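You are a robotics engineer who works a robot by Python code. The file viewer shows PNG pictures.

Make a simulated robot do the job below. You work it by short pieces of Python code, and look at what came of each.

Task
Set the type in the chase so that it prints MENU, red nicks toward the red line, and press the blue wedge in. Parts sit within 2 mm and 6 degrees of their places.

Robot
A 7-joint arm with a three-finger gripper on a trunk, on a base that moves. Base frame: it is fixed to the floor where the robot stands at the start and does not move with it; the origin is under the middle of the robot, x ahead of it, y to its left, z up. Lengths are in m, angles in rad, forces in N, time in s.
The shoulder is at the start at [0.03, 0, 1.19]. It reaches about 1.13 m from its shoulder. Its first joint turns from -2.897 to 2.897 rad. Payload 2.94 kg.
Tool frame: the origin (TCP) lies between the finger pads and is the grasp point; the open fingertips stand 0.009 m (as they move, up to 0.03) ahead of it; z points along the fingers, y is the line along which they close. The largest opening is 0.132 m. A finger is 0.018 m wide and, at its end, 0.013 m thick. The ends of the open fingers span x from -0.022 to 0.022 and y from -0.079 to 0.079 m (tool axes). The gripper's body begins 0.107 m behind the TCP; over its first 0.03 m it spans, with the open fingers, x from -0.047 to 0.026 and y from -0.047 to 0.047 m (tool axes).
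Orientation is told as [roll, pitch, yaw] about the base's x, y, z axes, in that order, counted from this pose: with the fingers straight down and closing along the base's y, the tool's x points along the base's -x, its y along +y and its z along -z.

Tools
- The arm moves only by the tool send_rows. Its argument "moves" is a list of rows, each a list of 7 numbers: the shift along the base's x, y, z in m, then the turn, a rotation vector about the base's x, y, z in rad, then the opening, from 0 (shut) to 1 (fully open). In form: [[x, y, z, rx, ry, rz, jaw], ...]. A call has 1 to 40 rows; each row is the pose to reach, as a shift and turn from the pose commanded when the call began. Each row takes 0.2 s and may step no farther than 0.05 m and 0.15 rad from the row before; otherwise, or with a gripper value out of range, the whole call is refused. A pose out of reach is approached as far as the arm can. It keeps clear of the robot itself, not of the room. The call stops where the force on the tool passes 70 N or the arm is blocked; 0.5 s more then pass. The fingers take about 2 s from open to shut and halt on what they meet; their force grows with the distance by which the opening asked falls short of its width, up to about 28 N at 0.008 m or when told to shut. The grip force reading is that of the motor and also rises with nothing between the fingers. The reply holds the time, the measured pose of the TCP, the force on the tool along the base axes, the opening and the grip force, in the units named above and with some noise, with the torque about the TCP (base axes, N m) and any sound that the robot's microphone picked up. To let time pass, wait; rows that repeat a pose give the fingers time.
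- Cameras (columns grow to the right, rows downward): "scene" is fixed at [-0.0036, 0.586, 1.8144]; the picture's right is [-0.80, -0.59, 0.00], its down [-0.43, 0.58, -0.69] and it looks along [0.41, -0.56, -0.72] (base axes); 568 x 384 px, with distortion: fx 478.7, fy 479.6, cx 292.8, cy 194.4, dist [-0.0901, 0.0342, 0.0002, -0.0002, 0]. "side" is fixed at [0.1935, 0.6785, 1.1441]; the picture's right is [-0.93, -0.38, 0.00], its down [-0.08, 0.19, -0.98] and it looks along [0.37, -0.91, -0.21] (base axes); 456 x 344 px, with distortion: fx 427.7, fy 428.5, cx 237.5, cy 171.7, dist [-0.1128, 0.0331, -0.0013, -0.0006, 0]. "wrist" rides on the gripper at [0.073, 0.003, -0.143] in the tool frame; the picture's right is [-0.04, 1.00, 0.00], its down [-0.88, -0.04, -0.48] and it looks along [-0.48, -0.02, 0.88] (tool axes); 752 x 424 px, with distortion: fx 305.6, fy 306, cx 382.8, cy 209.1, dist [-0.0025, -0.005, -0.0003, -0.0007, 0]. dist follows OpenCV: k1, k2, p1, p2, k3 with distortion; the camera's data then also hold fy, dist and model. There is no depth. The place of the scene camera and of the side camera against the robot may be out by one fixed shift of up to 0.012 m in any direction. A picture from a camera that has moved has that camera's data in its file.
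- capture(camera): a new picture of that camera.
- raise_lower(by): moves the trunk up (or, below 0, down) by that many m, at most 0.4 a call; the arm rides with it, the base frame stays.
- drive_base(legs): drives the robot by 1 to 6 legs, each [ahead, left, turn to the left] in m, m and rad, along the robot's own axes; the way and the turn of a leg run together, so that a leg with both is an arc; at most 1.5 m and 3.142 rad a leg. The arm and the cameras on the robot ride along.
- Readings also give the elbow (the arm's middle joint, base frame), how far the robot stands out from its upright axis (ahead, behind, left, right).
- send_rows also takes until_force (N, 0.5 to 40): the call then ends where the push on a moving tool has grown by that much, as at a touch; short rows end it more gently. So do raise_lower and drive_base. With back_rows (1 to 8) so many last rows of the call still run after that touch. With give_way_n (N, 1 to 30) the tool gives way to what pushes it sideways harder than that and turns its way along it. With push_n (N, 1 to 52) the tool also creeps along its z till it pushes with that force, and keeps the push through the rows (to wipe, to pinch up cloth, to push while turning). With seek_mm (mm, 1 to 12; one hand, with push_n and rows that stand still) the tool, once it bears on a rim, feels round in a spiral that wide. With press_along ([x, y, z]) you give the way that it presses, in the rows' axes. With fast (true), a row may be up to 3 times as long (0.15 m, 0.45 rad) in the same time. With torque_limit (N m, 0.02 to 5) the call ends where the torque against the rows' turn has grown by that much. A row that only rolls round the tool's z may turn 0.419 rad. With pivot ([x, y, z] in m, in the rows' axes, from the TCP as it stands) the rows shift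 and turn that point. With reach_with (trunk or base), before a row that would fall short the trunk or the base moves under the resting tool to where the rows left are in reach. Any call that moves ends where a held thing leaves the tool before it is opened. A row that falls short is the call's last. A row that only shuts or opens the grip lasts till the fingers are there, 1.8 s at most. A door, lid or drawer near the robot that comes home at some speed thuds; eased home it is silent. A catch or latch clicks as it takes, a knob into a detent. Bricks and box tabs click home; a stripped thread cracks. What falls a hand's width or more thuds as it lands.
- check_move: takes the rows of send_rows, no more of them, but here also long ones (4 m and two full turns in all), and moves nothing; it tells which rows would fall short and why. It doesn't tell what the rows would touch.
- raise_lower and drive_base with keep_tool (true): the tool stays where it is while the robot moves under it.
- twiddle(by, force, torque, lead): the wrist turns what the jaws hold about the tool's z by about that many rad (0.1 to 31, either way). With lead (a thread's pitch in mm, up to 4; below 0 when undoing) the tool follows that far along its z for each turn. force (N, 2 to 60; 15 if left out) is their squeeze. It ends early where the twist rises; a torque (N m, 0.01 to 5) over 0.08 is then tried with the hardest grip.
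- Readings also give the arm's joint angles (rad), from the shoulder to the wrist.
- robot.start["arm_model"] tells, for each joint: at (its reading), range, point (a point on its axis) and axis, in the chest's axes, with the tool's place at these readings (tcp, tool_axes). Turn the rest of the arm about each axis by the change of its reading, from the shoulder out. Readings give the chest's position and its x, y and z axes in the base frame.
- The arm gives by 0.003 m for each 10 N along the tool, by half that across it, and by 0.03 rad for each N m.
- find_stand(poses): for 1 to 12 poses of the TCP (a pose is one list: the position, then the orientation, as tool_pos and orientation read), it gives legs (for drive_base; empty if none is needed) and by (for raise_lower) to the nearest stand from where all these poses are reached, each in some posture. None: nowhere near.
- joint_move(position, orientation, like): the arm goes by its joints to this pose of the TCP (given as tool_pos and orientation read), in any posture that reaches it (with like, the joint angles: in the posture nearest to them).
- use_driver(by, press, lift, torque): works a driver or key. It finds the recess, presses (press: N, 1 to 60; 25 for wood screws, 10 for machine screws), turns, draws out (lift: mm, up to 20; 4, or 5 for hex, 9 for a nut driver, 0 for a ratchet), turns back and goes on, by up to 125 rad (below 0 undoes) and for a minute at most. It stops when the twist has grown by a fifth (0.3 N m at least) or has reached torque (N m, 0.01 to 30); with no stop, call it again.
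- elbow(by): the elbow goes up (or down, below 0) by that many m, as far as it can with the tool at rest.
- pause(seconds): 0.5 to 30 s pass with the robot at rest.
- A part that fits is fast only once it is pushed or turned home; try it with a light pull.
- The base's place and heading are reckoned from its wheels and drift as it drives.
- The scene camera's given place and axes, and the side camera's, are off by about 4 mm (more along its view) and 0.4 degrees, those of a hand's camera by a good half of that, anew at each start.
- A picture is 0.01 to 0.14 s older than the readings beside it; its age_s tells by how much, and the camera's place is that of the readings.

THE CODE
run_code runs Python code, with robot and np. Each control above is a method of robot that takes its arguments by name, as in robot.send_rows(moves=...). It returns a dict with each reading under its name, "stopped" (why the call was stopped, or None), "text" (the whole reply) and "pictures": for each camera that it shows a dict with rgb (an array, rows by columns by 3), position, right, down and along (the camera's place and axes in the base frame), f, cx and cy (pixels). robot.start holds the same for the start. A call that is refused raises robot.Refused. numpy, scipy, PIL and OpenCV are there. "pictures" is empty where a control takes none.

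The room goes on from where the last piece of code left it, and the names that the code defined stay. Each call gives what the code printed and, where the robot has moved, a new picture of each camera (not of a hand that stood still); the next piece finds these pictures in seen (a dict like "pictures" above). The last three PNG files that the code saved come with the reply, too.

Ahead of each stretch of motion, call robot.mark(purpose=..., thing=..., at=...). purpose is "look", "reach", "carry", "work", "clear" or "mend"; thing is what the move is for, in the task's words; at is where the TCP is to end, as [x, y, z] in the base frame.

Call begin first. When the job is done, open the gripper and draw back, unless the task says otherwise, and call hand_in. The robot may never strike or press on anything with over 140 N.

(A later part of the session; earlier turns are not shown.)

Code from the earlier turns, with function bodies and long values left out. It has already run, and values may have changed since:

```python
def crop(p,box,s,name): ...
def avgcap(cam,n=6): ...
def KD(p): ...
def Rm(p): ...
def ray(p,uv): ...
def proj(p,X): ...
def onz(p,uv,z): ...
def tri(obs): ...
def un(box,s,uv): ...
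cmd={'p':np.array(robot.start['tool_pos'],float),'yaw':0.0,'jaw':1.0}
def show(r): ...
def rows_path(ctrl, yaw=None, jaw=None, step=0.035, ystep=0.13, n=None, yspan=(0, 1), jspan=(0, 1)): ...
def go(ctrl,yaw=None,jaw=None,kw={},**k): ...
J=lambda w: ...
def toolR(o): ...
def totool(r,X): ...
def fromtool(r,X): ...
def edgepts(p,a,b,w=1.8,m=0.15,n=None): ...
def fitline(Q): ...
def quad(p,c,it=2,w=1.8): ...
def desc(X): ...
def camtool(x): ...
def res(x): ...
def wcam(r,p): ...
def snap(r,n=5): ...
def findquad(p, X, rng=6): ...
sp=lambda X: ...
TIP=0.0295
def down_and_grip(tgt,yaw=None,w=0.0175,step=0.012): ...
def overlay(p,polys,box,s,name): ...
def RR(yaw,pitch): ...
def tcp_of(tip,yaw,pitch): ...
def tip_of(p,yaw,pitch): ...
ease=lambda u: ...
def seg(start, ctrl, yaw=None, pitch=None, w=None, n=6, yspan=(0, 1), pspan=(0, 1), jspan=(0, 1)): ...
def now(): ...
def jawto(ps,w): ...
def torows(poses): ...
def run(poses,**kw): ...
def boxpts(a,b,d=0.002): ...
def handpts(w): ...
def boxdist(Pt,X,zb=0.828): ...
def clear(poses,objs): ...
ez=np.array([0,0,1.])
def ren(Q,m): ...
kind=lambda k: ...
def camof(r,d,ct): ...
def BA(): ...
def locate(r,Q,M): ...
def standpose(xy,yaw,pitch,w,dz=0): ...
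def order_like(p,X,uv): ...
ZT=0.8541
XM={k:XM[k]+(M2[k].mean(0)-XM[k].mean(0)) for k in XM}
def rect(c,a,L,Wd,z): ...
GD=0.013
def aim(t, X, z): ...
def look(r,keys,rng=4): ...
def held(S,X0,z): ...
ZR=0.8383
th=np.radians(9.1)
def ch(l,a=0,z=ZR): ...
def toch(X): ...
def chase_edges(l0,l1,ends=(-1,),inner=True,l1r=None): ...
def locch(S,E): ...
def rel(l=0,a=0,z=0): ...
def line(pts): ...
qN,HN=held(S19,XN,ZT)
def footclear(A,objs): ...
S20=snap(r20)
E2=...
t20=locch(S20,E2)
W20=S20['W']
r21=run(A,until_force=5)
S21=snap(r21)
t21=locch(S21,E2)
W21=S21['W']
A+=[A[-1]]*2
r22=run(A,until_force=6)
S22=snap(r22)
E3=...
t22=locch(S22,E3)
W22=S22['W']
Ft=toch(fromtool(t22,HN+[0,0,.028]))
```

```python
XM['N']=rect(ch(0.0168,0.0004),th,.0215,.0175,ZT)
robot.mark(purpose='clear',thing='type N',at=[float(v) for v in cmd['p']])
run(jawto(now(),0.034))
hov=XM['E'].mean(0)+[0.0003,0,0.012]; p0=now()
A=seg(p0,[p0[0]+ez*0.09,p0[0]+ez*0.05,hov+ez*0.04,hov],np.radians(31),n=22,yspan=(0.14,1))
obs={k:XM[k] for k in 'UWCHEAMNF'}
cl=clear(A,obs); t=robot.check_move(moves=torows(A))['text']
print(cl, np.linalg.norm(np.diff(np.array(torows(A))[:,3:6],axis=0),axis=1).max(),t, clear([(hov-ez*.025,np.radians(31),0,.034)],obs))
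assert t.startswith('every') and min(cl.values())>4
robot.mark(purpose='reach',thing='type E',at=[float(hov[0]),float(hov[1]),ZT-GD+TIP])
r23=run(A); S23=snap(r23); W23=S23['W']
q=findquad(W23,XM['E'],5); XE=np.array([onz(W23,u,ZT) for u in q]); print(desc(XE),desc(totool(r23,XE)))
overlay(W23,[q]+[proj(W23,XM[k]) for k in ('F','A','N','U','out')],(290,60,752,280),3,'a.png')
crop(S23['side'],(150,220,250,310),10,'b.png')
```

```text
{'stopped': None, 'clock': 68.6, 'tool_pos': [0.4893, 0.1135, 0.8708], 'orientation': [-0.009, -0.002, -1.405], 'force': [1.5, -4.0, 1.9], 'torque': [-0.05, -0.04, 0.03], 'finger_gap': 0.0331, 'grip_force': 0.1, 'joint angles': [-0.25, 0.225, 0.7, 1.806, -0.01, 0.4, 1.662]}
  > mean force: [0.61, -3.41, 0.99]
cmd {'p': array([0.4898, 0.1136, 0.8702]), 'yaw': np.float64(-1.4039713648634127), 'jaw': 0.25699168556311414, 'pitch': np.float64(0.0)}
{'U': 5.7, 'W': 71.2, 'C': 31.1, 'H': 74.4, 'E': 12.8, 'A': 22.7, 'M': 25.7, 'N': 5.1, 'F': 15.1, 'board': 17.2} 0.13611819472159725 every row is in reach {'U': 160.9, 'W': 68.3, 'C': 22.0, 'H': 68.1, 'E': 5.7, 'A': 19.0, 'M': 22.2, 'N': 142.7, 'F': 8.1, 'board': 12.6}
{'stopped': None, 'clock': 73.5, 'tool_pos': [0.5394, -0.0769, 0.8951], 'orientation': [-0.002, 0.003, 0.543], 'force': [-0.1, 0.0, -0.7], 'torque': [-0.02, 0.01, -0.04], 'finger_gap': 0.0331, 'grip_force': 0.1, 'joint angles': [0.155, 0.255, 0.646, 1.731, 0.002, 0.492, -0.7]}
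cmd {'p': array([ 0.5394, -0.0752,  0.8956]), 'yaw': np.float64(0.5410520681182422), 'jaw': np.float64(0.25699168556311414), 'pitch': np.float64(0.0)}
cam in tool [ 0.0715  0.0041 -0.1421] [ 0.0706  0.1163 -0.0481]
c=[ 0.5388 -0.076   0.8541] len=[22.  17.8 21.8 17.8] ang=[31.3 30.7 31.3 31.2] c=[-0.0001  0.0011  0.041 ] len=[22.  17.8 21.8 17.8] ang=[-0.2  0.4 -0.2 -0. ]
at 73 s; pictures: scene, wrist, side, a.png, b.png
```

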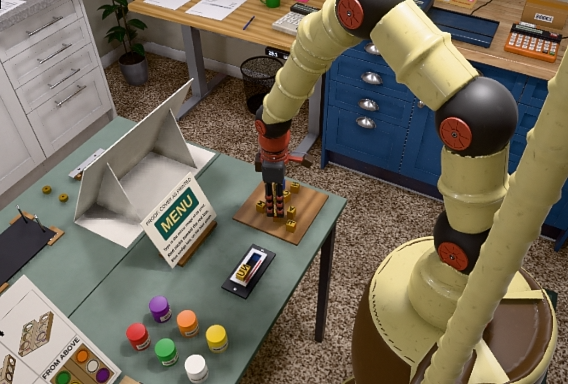

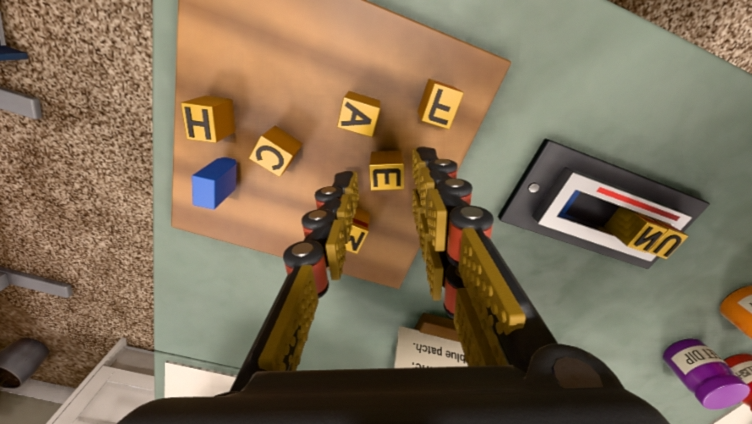

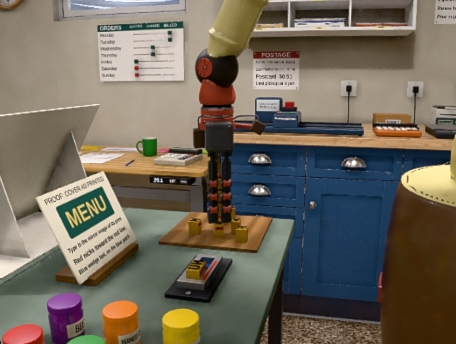

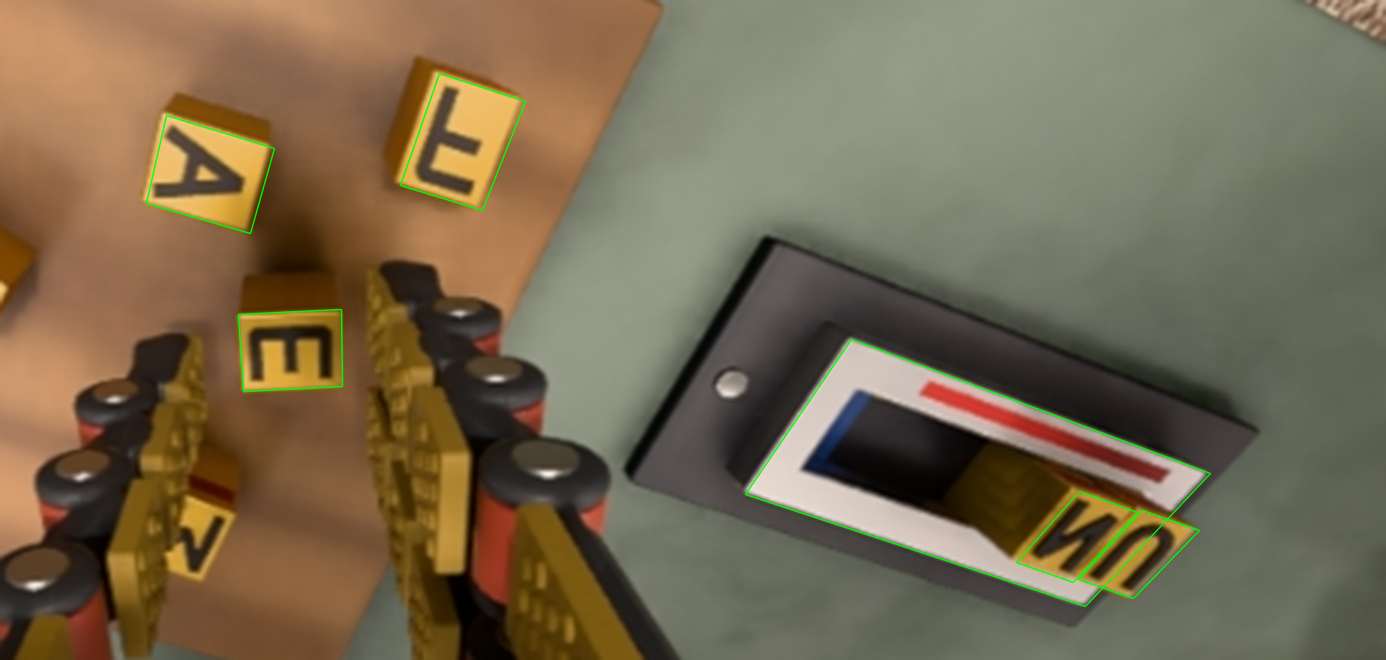

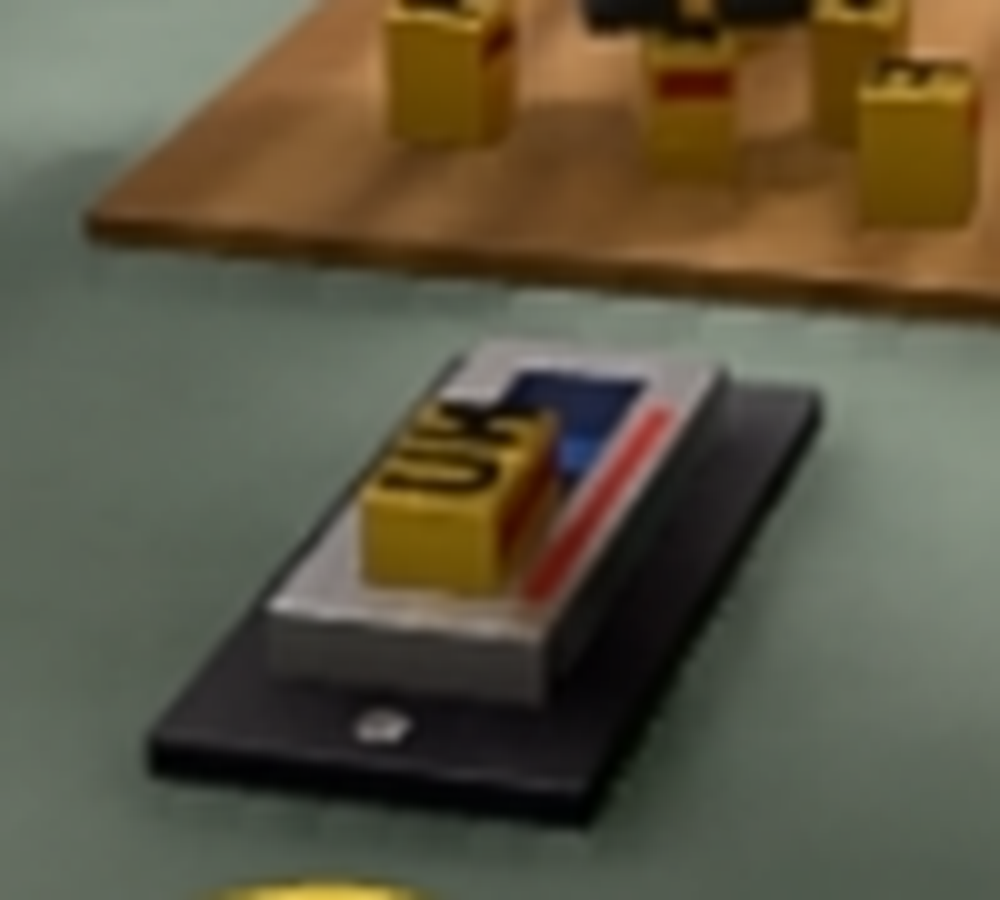

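```python
GD=0.012
g=aim(r23,XE,ZT-GD); g[:2]=(g[:2]+now()[0][:2])/2; g+=toolR([0,0,cmd['yaw']])[:,0]*0.0005
A=seg(now(),[[g[0],g[1],g[2]+0.018],g],n=5); A+=jawto(A[-1],0.0125)*2
robot.mark(purpose='reach',thing='type E',at=[float(v) for v in tcp_of(*A[-1][:3])])
r24=run(A); S24=look(r24,'FCAH')
qE,HE=held(S24,XE,ZT)
overlay(S24['W'],[qE],(310,120,460,250),8,'a.png')
crop(S24['side'],(190,190,260,250),14,'b.png')
```

```text
{'stopped': None, 'clock': 76.0, 'tool_pos': [0.5371, -0.0757, 0.8728], 'orientation': [-0.001, 0.002, 0.54], 'force': [-0.5, -0.4, -0.3], 'torque': [0.01, 0.02, -0.02], 'finger_gap': 0.0221, 'grip_force': 25.6, 'joint angles': [0.152, 0.291, 0.667, 1.716, 0.0, 0.452, -0.693]}
  > mean force: [-0.19, -0.03, -0.29]
cmd {'p': array([ 0.5387, -0.075 ,  0.8716]), 'yaw': np.float64(0.5410520681182422), 'jaw': 0.0944822373393802, 'pitch': np.float64(0.0)}
cam in tool [ 0.0704  0.0032 -0.1404] [ 0.1211 -0.1869  0.0348]
locate d [ 1.4  1.  -0.9  2.6  2.4  1.2] rms 0.86 true-cmd [-0.2  0.3  0.3] [ 0.14  0.15 31.01]
held c=[-0.0003 -0.0001  0.0178] len=[21.3 17.7 21.9 18. ] ang=[ 0.7 -1.4 -0.   0.5]
at 76 s; pictures: scene, wrist, side, a.png, b.png
```

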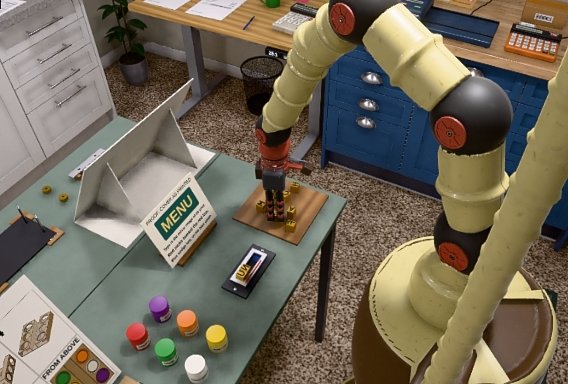

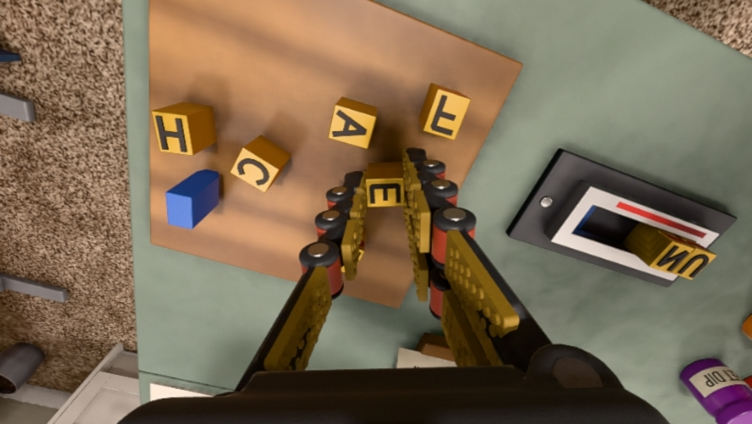

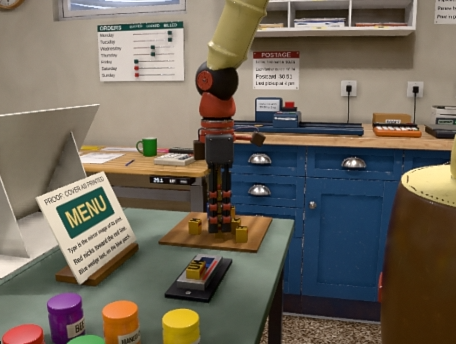

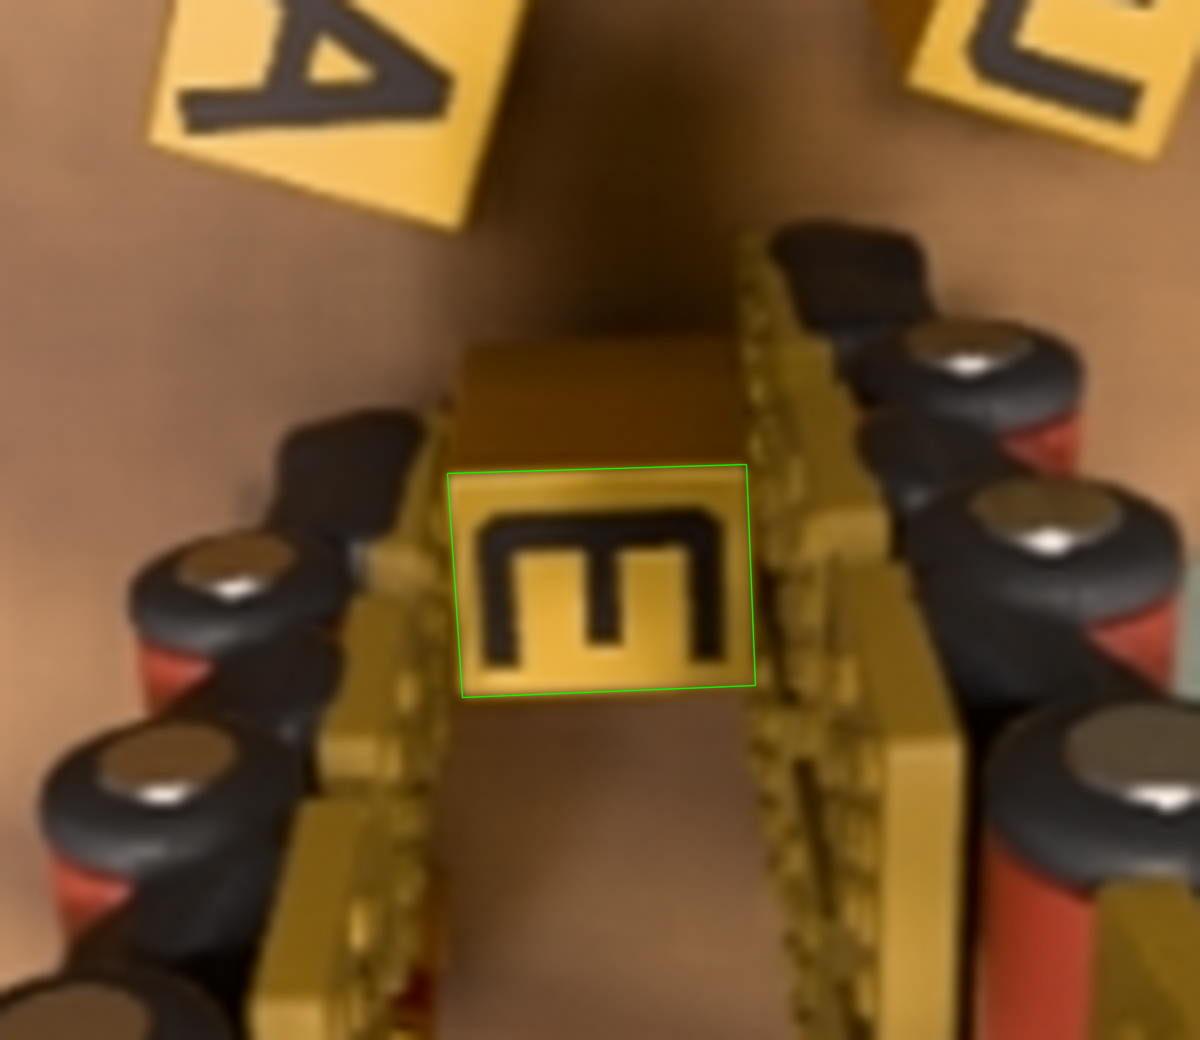

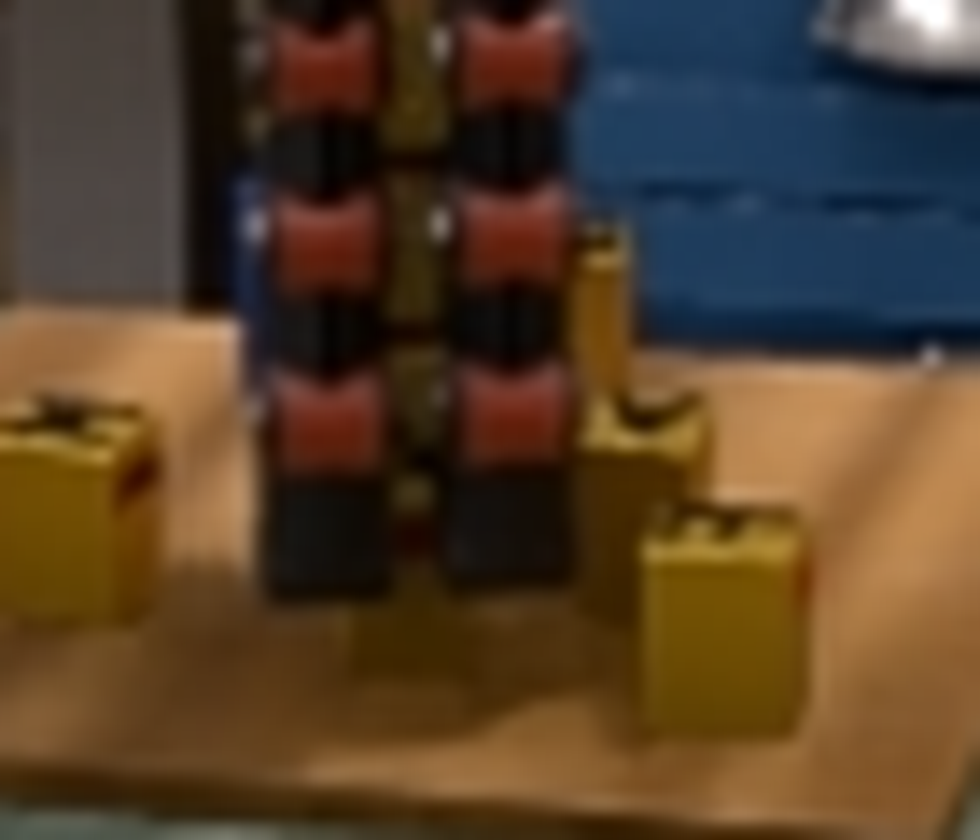

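```python
del XM['E']
OFF=np.array([0.0011,0.0007,0.0003])
hov=ch(-0.0175,0,0.858)-OFF; p0=now()
A=seg(p0,[p0[0]+ez*0.065,p0[0]+ez*0.035,hov+ez*0.025,hov+ez*0.004],th+np.pi/2,n=16,yspan=(0.2,0.97))
A+=seg(A[-1],[hov],n=2)
obs={k:XM[k] for k in 'UNMAF'}
cl=clear([(a[0],a[1],a[2],.022) for a in A],obs); print(cl,footclear(A,obs), np.linalg.norm(np.diff(np.array(torows(A))[:,3:6],axis=0),axis=1).max())
t=robot.check_move(moves=torows(A))['text']; print(t); assert t.startswith('every') and min(footclear(A,obs).values())>8 and min(cl.values())>2.5
robot.mark(purpose='carry',thing='type E',at=[float(v) for v in ch(-0.001,0,0.872)])
r25=run(A); S25=snap(r25)
def E99(l):
    # edges in view with the hand at l along the chase, camera at the wedge end
    E=[(ch(-0.053,0.0222),ch(l-0.009,0.0222)),(ch(-0.044,0.0118),ch(l-0.009,0.0118)),(ch(-0.0538,-0.009),ch(-0.0538,0.021)),(ch(-0.0447,-0.009),ch(-0.0447,0.011))]
    if l-0.024>-0.047: E+=[(ch(-0.053,-0.0222),ch(l-0.024,-0.0222))]
    if l-0.024>-0.038: E+=[(ch(-0.044,-0.0118),ch(l-0.024,-0.0118))]
    return E
t25=locch(S25,E99(-0.011)); W25=S25['W']
Ft=toch(fromtool(t25,HE+[0,0,.028])); print('foot',Ft.mean(0))
overlay(W25,[qE,proj(W25,XM['in']),proj(W25,XM['out']),proj(W25,XM['U']),proj(W25,XM['N'])],(310,80,470,260),6,'a.png')
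```

```text
{'U': 22.1, 'N': 5.0, 'M': 24.5, 'A': 17.2, 'F': 11.1, 'board': 19.3} {'U': 34.9, 'N': 16.7, 'M': 29.9, 'A': 17.0, 'F': 27.6} 0.1275739158411785
every row is in reach
{'stopped': None, 'clock': 79.9, 'tool_pos': [0.4935, 0.0792, 0.8862], 'orientation': [-0.005, 0.0, 1.727], 'force': [0.3, 0.4, -0.9], 'torque': [0.03, -0.03, -0.01], 'finger_gap': 0.0221, 'grip_force': 24.5, 'joint angles': [-0.173, 0.187, 0.696, 1.833, -0.005, 0.401, -1.55]}
cmd {'p': array([0.4944, 0.0793, 0.8872]), 'yaw': np.float64(1.7296212887263804), 'jaw': np.float64(0.0944822373393802), 'pitch': np.float64(0.0)}
cam in tool [ 0.0729  0.001  -0.143 ] [-0.0255 -0.0767 -0.0939]
d [ 1.3  0.6  0.7 -0.1 -0.2  1.1] edge res px [-0.13, 0.06, 0.11, -0.12, 0.19, -0.13] true-cmd [ 0.4  0.6 -0.3] [-0.29  0.01 99.01]
tip in chase [-17.5458  -0.5314  19.0539]
foot [-17.1992  -0.3599   2.7103]
at 80 s; pictures: scene, wrist, side, a.png
```

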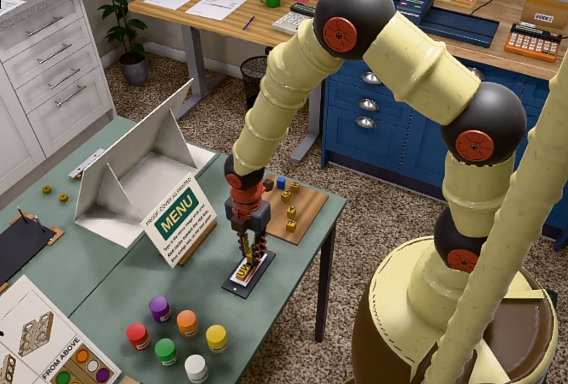

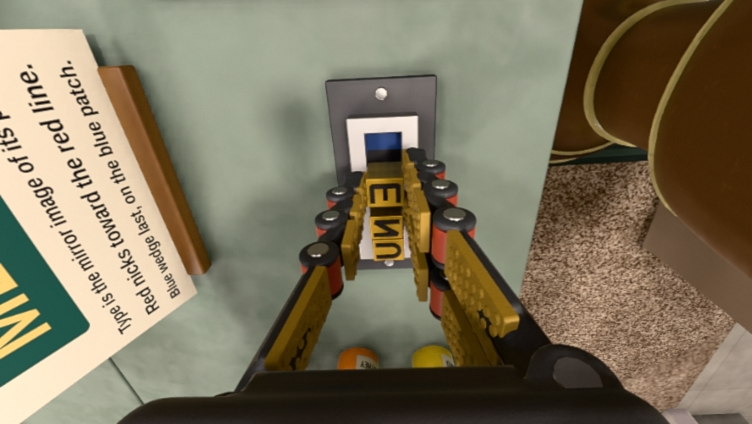

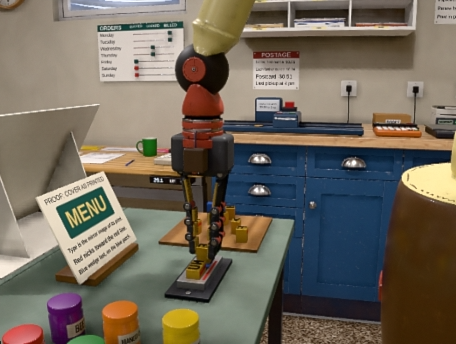

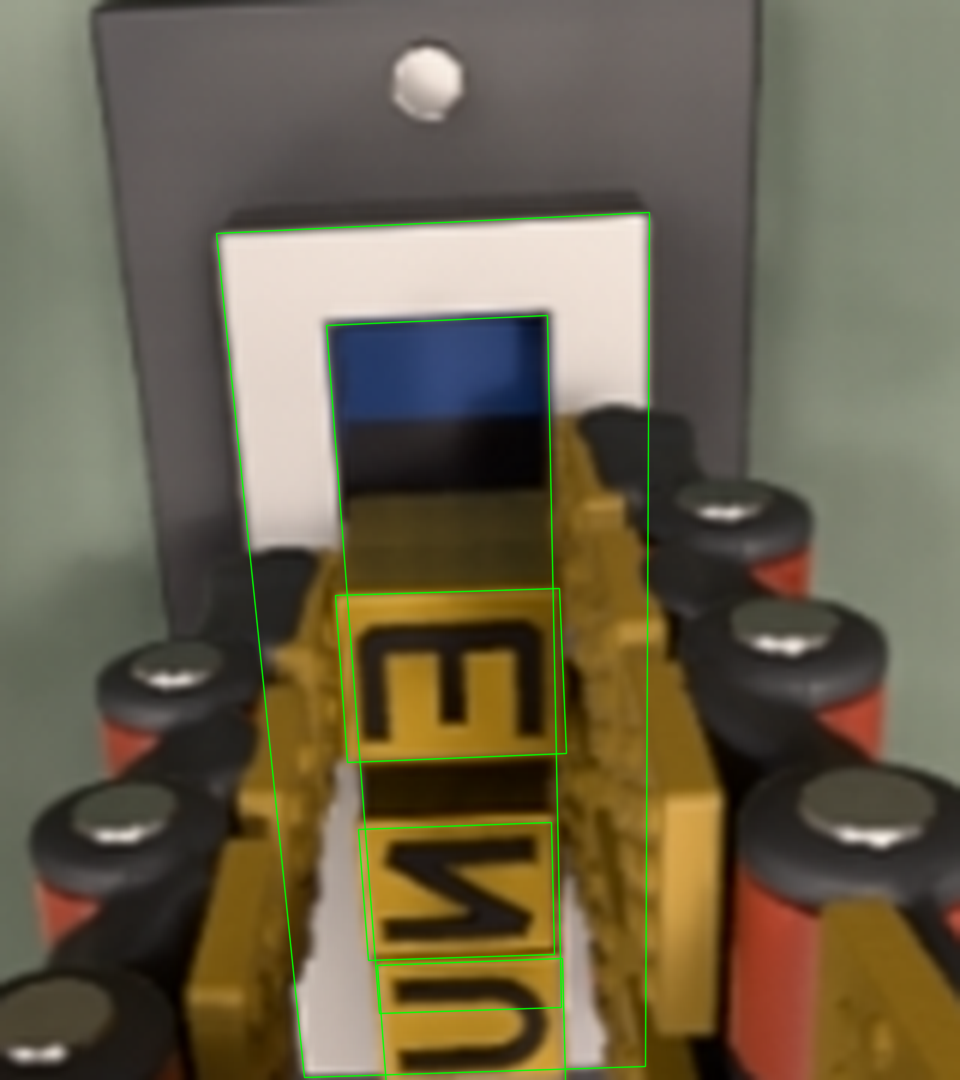

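```python
A=line([rel(0,0.3,-0.8),rel(0,0.35,-2.2),rel(0,0.35,-4.5),rel(0.2,0.35,-7.5),rel(0.8,0.3,-10.5),rel(2.2,0.25,-12.5),rel(4.5,0.2,-13.2),rel(8,0.2,-13.6),rel(11.5,0.2,-13.9),rel(14.3,0.3,-14.2),rel(15.6,0.3,-14.6)]); A+=[A[-1]]*2
r26=run(A,until_force=5); S26=snap(r26)
t26=locch(S26,E99(-0.001)); W26=S26['W']
Ft=toch(fromtool(t26,HE+[0,0,.028])); print('foot',Ft.mean(0))
overlay(W26,[qE,proj(W26,XM['out']),proj(W26,XM['U']),proj(W26,XM['N'])],(310,70,470,270),6,'a.png')
```

```text
{'stopped': None, 'clock': 82.7, 'tool_pos': [0.4917, 0.0946, 0.872], 'orientation': [-0.007, 0.001, 1.726], 'force': [1.0, -1.1, -0.9], 'torque': [0.01, -0.01, 0.04], 'finger_gap': 0.0221, 'grip_force': 25.0, 'joint angles': [-0.206, 0.213, 0.71, 1.82, -0.007, 0.375, -1.513]}
  > mean force: [0.66, -0.46, -1.07]
cmd {'p': array([0.4922, 0.0947, 0.8726]), 'yaw': np.float64(1.7296212887263804), 'jaw': np.float64(0.0944822373393802), 'pitch': np.float64(0.0)}
cam in tool [ 0.0737  0.0026 -0.1438] [ 0.1099  0.0023 -0.0071]
d [ 0.6  0.2  0.4 -0.2 -0.1  2.5] edge res px [-0.12, 0.11, 0.08, -0.08, 0.21, -0.2] true-cmd [ 0.1  0.1 -0.2] [-0.4   0.07 99.04]
tip in chase [-2.3465 -0.6096  4.6384]
foot [ -2.0172  -0.4071 -11.7052]
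at 83 s; pictures: scene, wrist, side, a.png
```

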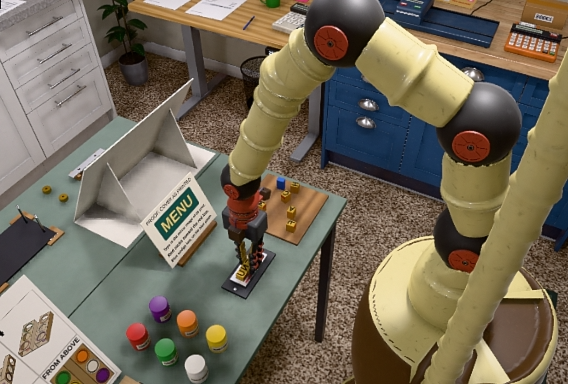

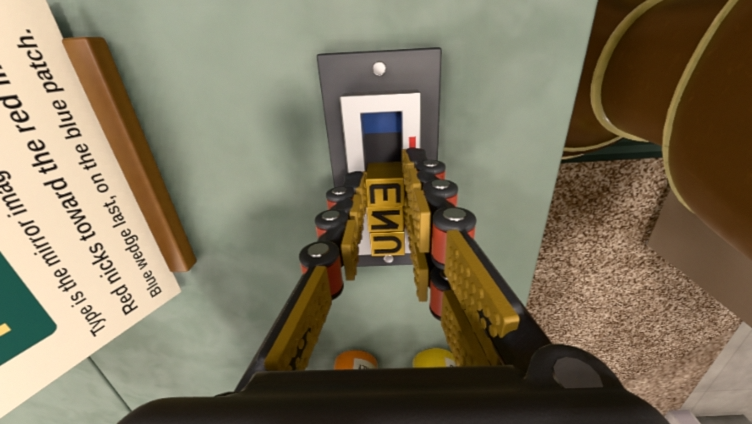

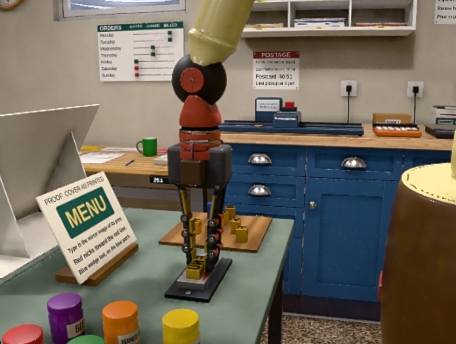

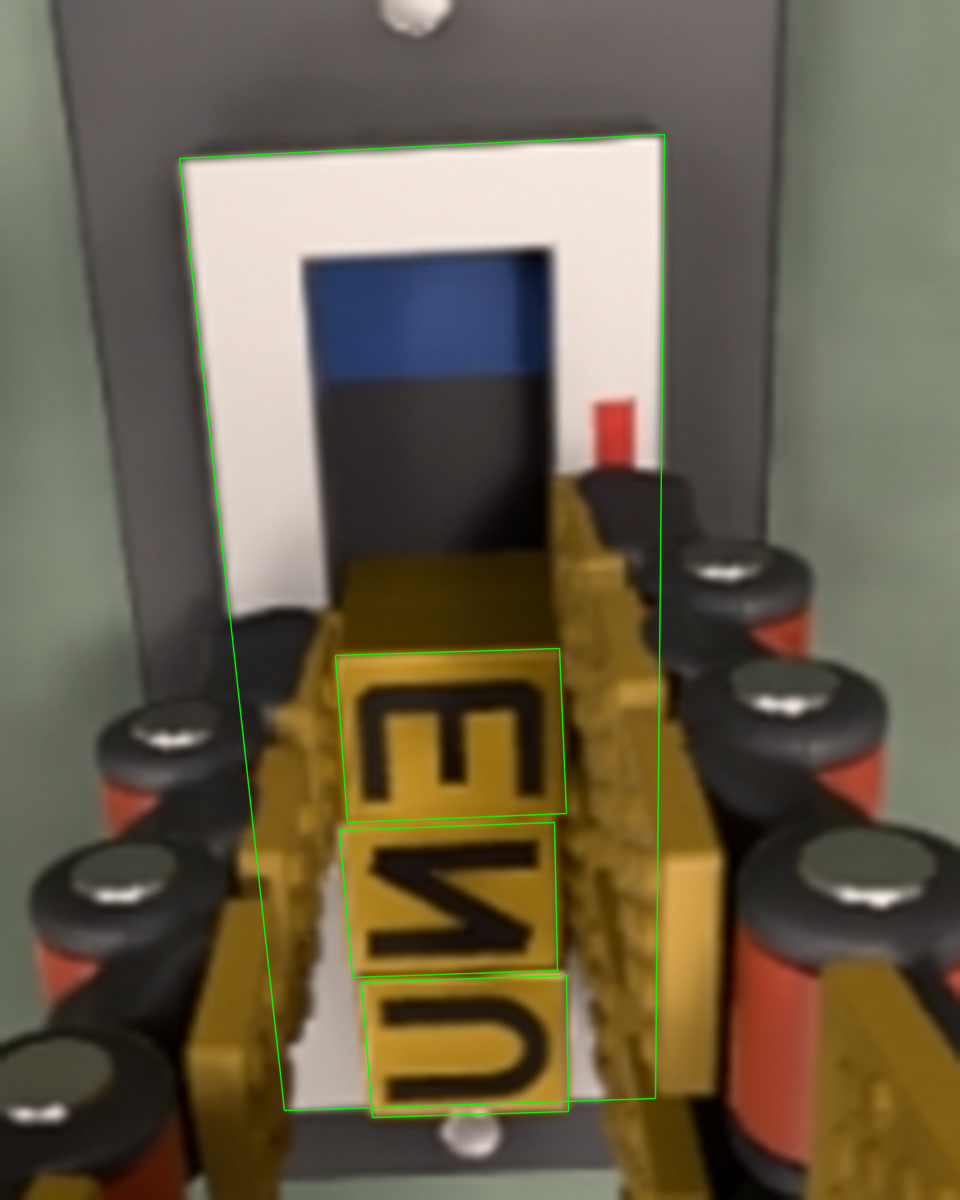

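```python
A=line([rel(0.2,0.5,-0.1),rel(0.4,0.9,-0.4)]); A+=[A[-1]]
run(A)
XM['E']=rect(ch(-0.0016,0.0003),th,.0215,.0175,ZT)
robot.mark(purpose='clear',thing='type E',at=[float(v) for v in cmd['p']])
run(jawto(now(),0.034))
hov=XM['M'].mean(0)+[0.0003,0,0.012]; p0=now()
A=seg(p0,[p0[0]+ez*0.075,p0[0]+ez*0.04,hov+ez*0.03,hov],np.radians(94.2),n=15,yspan=(0.2,0.95))
obs={k:XM[k] for k in 'UWCHEAMNF'}
cl=clear(A,obs); t=robot.check_move(moves=torows(A))['text']
print(cl,t, clear([(hov-ez*.025,np.radians(94.2),0,.034)],obs))
assert t.startswith('every') and min(cl.values())>4
robot.mark(purpose='reach',thing='type M',at=[float(hov[0]),float(hov[1]),ZT-GD+TIP])
r27=run(A); S27=look(r27,'CAH'); W27=S27['W']
q=findquad(W27,XM['M'],4); XMm=np.array([onz(W27,u,ZT) for u in q]); print(desc(XMm),desc(totool(S27['t'],XMm)))
overlay(W27,[q]+[proj(W27,XM[k]) for k in ('F','A','N','U','E','out')],(290,20,640,360),3,'a.png')
crop(S27['side'],(150,220,250,310),10,'b.png')
```

```text
{'stopped': None, 'clock': 83.4, 'tool_pos': [0.4913, 0.0947, 0.873], 'orientation': [-0.004, 0.002, 1.728], 'force': [-0.8, -1.4, -0.5], 'torque': [-0.06, 0.08, 0.05], 'finger_gap': 0.0221, 'grip_force': 24.1, 'joint angles': [-0.208, 0.216, 0.709, 1.815, -0.009, 0.382, -1.511]}
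cmd {'p': array([0.493 , 0.0953, 0.8722]), 'yaw': np.float64(1.7296212887263804), 'jaw': np.float64(0.0944822373393802), 'pitch': np.float64(0.0)}
{'stopped': None, 'clock': 84.4, 'tool_pos': [0.4932, 0.0949, 0.8726], 'orientation': [-0.003, 0.002, 1.728], 'force': [0.2, -0.6, 0.2], 'torque': [-0.05, -0.04, -0.03], 'finger_gap': 0.0332, 'grip_force': 0.0, 'joint angles': [-0.208, 0.218, 0.707, 1.813, -0.01, 0.382, -1.51]}
  > mean force: [-1.18, -0.56, -0.37]
cmd {'p': array([0.493 , 0.0953, 0.8722]), 'yaw': np.float64(1.7296212887263804), 'jaw': 0.25699168556311414, 'pitch': np.float64(0.0)}
{'U': 7.9, 'W': 71.9, 'C': 37.6, 'H': 79.9, 'E': 5.6, 'A': 44.1, 'M': 12.8, 'N': 5.5, 'F': 51.7, 'board': 21.8} every row is in reach {'U': 186.9, 'W': 70.4, 'C': 33.2, 'H': 77.7, 'E': 150.7, 'A': 35.4, 'M': 5.5, 'N': 168.8, 'F': 57.8, 'board': 12.6}
{'stopped': None, 'clock': 88.0, 'tool_pos': [0.5936, -0.0767, 0.8943], 'orientation': [-0.001, 0.001, 1.64], 'force': [1.1, -0.6, -0.1], 'torque': [0.01, -0.02, 0.0], 'finger_gap': 0.0332, 'grip_force': 0.0, 'joint angles': [0.14, 0.36, 0.604, 1.597, 0.005, 0.562, -1.785]}
cmd {'p': array([ 0.5933, -0.0748,  0.8956]), 'yaw': np.float64(1.6441001553786585), 'jaw': np.float64(0.25699168556311414), 'pitch': np.float64(0.0)}
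cam in tool [ 0.0716  0.0028 -0.1421] [-0.0189  0.0806 -0.0098]
locate d [ 0.1  1.4  2.  14.4  3.2 12.1] rms 3.62 true-cmd [ 0.4 -0.5  0.7] [ 0.06 -0.78 94.66]
c=[ 0.5936 -0.0782  0.8541] len=[18.8 21.4 17.  21.7] ang=[ 3.4 -0.6  4.6  4.2] c=[0.0034 0.0002 0.0422] len=[18.8 21.4 17.  21.7] ang=[1.2 5.3 0.  0.4]
at 88 s; pictures: scene, wrist, side, a.png, b.png
```

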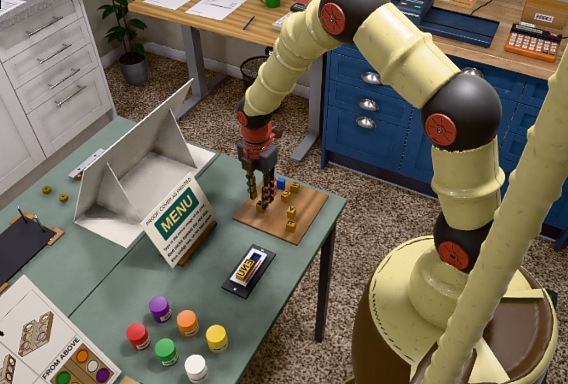

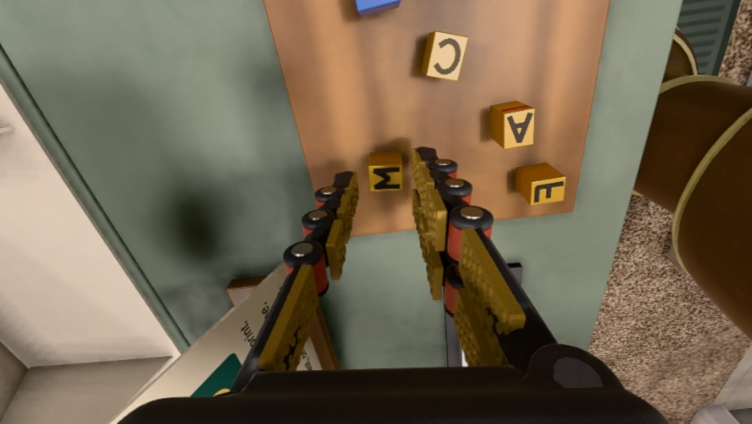

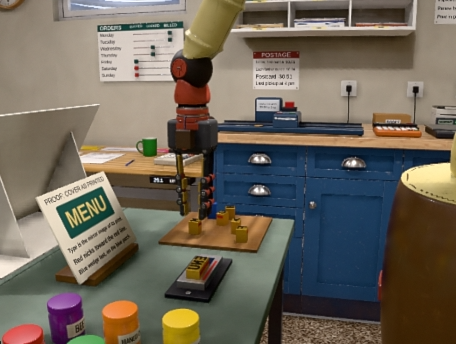

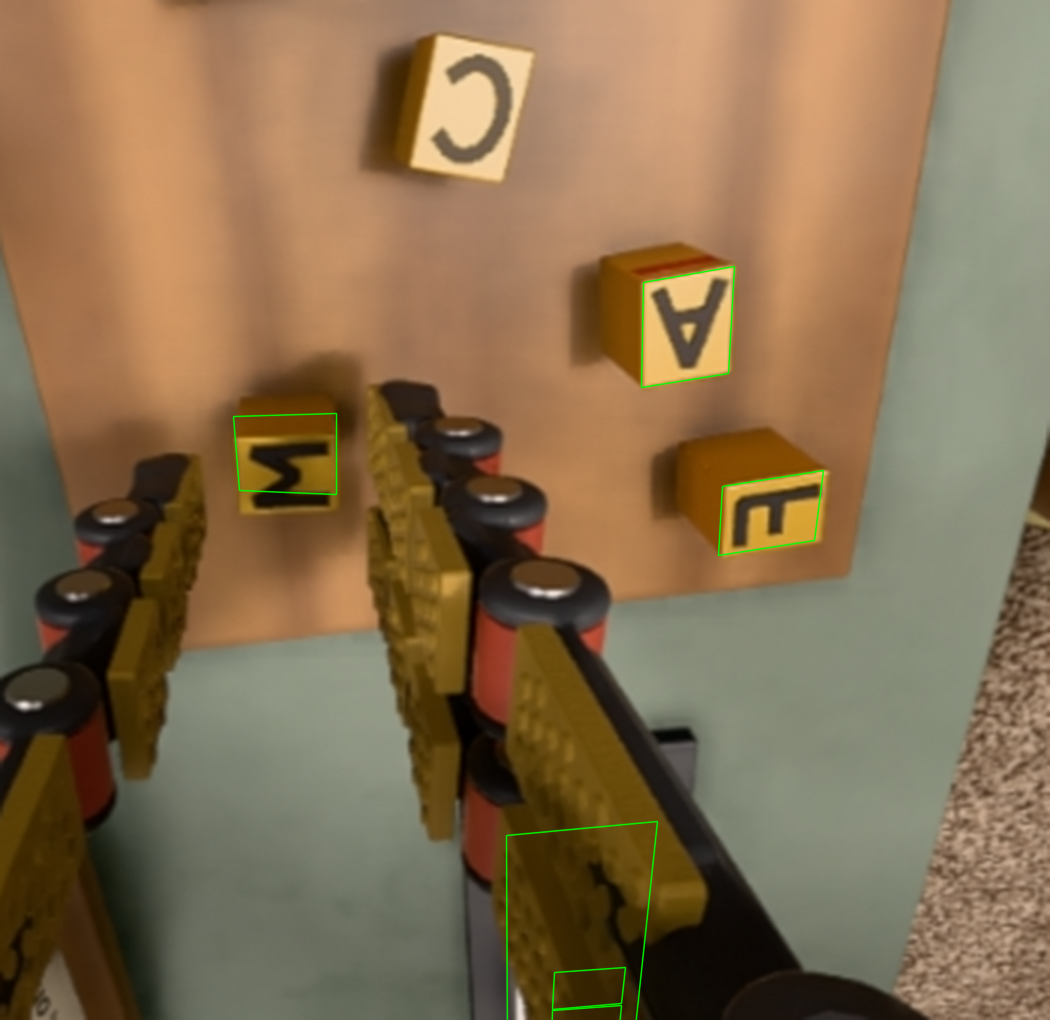

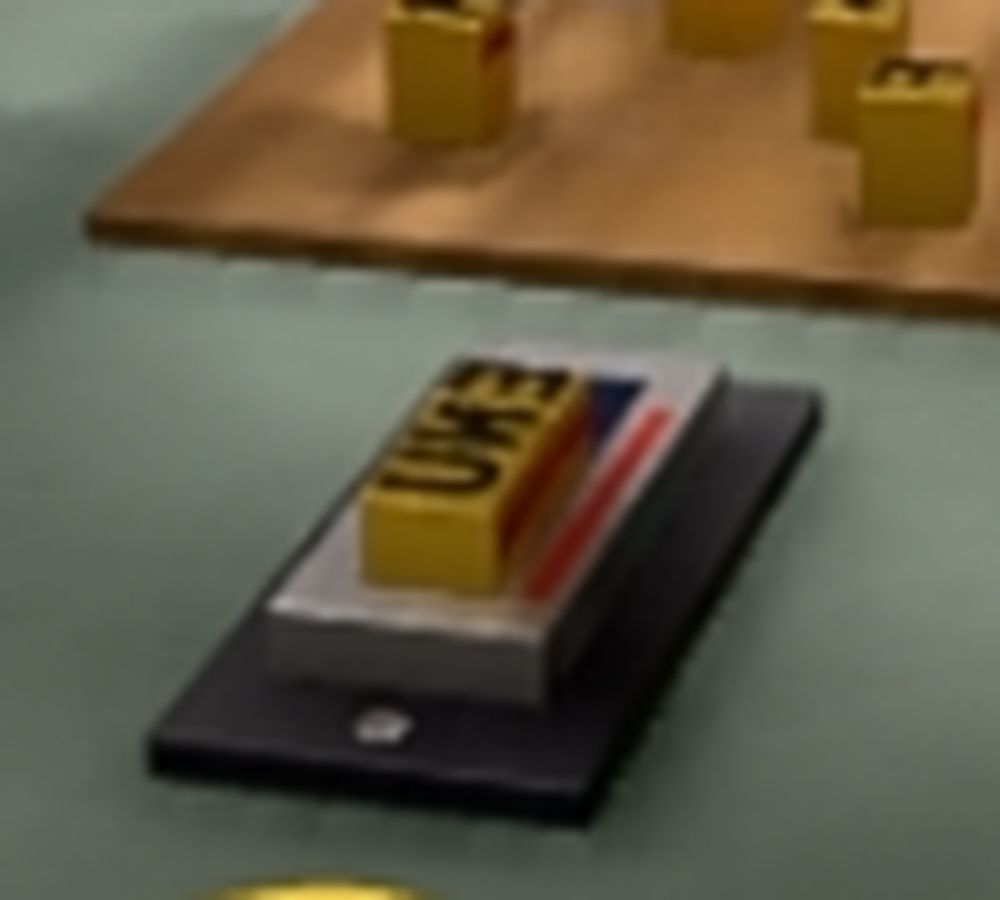

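```python
S27=look(r27,'CAF'); W27=S27['W']
q=quad(W27,[un((290,20),3,u) for u in [(236,438),(337,434),(338,511),(241,515)]],w=1.2)
XMm=np.array([onz(W27,u,ZT) for u in q]); print(desc(XMm),desc(totool(S27['t'],XMm)))
assert np.linalg.norm(XMm.mean(0)-XM['M'].mean(0))<0.0012
g=aim(S27['t'],XMm,ZT-GD); g[:2]=(g[:2]+now()[0][:2])/2; g+=toolR([0,0,cmd['yaw']])[:,0]*0.0009; print(g)
A=seg(now(),[[g[0],g[1],g[2]+0.018],g],n=5); A+=jawto(A[-1],0.0125)*2
robot.mark(purpose='reach',thing='type M',at=[float(v) for v in tcp_of(*A[-1][:3])])
r28=run(A); S28=look(r28,'FCA')
qM,HM=held(S28,XMm,ZT)
overlay(S28['W'],[qM],(310,120,460,250),8,'a.png')
```

```text
cam in tool [ 0.0716  0.0028 -0.1421] [-0.0189  0.0806 -0.0098]
locate d [-0.2  1.3  0.9  1.  -0.4 -0.3] rms 0.92 true-cmd [ 0.2 -0.6 -0.4] [-0.09  0.   93.95]
c=[ 0.5932 -0.0745  0.8541] len=[21.3 18.2 21.5 17.8] ang=[5.8 4.8 4.7 4.2] c=[-0.0009  0.0003  0.0411] len=[21.3 18.2 21.5 17.8] ang=[-1.8 -0.8 -0.8 -0.2]
[ 0.5932 -0.0753  0.8421]
{'stopped': None, 'clock': 90.6, 'tool_pos': [0.592, -0.0753, 0.8716], 'orientation': [-0.001, 0.001, 1.64], 'force': [0.5, -0.5, -0.1], 'torque': [0.03, 0.03, 0.03], 'finger_gap': 0.0218, 'grip_force': 24.7, 'joint angles': [0.14, 0.396, 0.621, 1.581, 0.003, 0.527, -1.785]}
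  > mean force: [0.24, 0.32, -0.35]
cmd {'p': array([ 0.5932, -0.0753,  0.8716]), 'yaw': np.float64(1.6441001553786585), 'jaw': 0.0944822373393802, 'pitch': np.float64(0.0)}
cam in tool [ 0.0739  0.0011 -0.1417] [0.1544 0.0621 0.0611]
locate d [ 0.9 -0.7  0.5  0.8 -1.3  0. ] rms 0.86 true-cmd [-0.2 -0.7  0.5] [-0.13  0.02 93.97]
held c=[-0.0015 -0.0001  0.018 ] len=[20.8 18.5 22.1 17.7] ang=[-1.3 -2.1  1.   2.1]
at 91 s; pictures: scene, wrist, side, a.png
```

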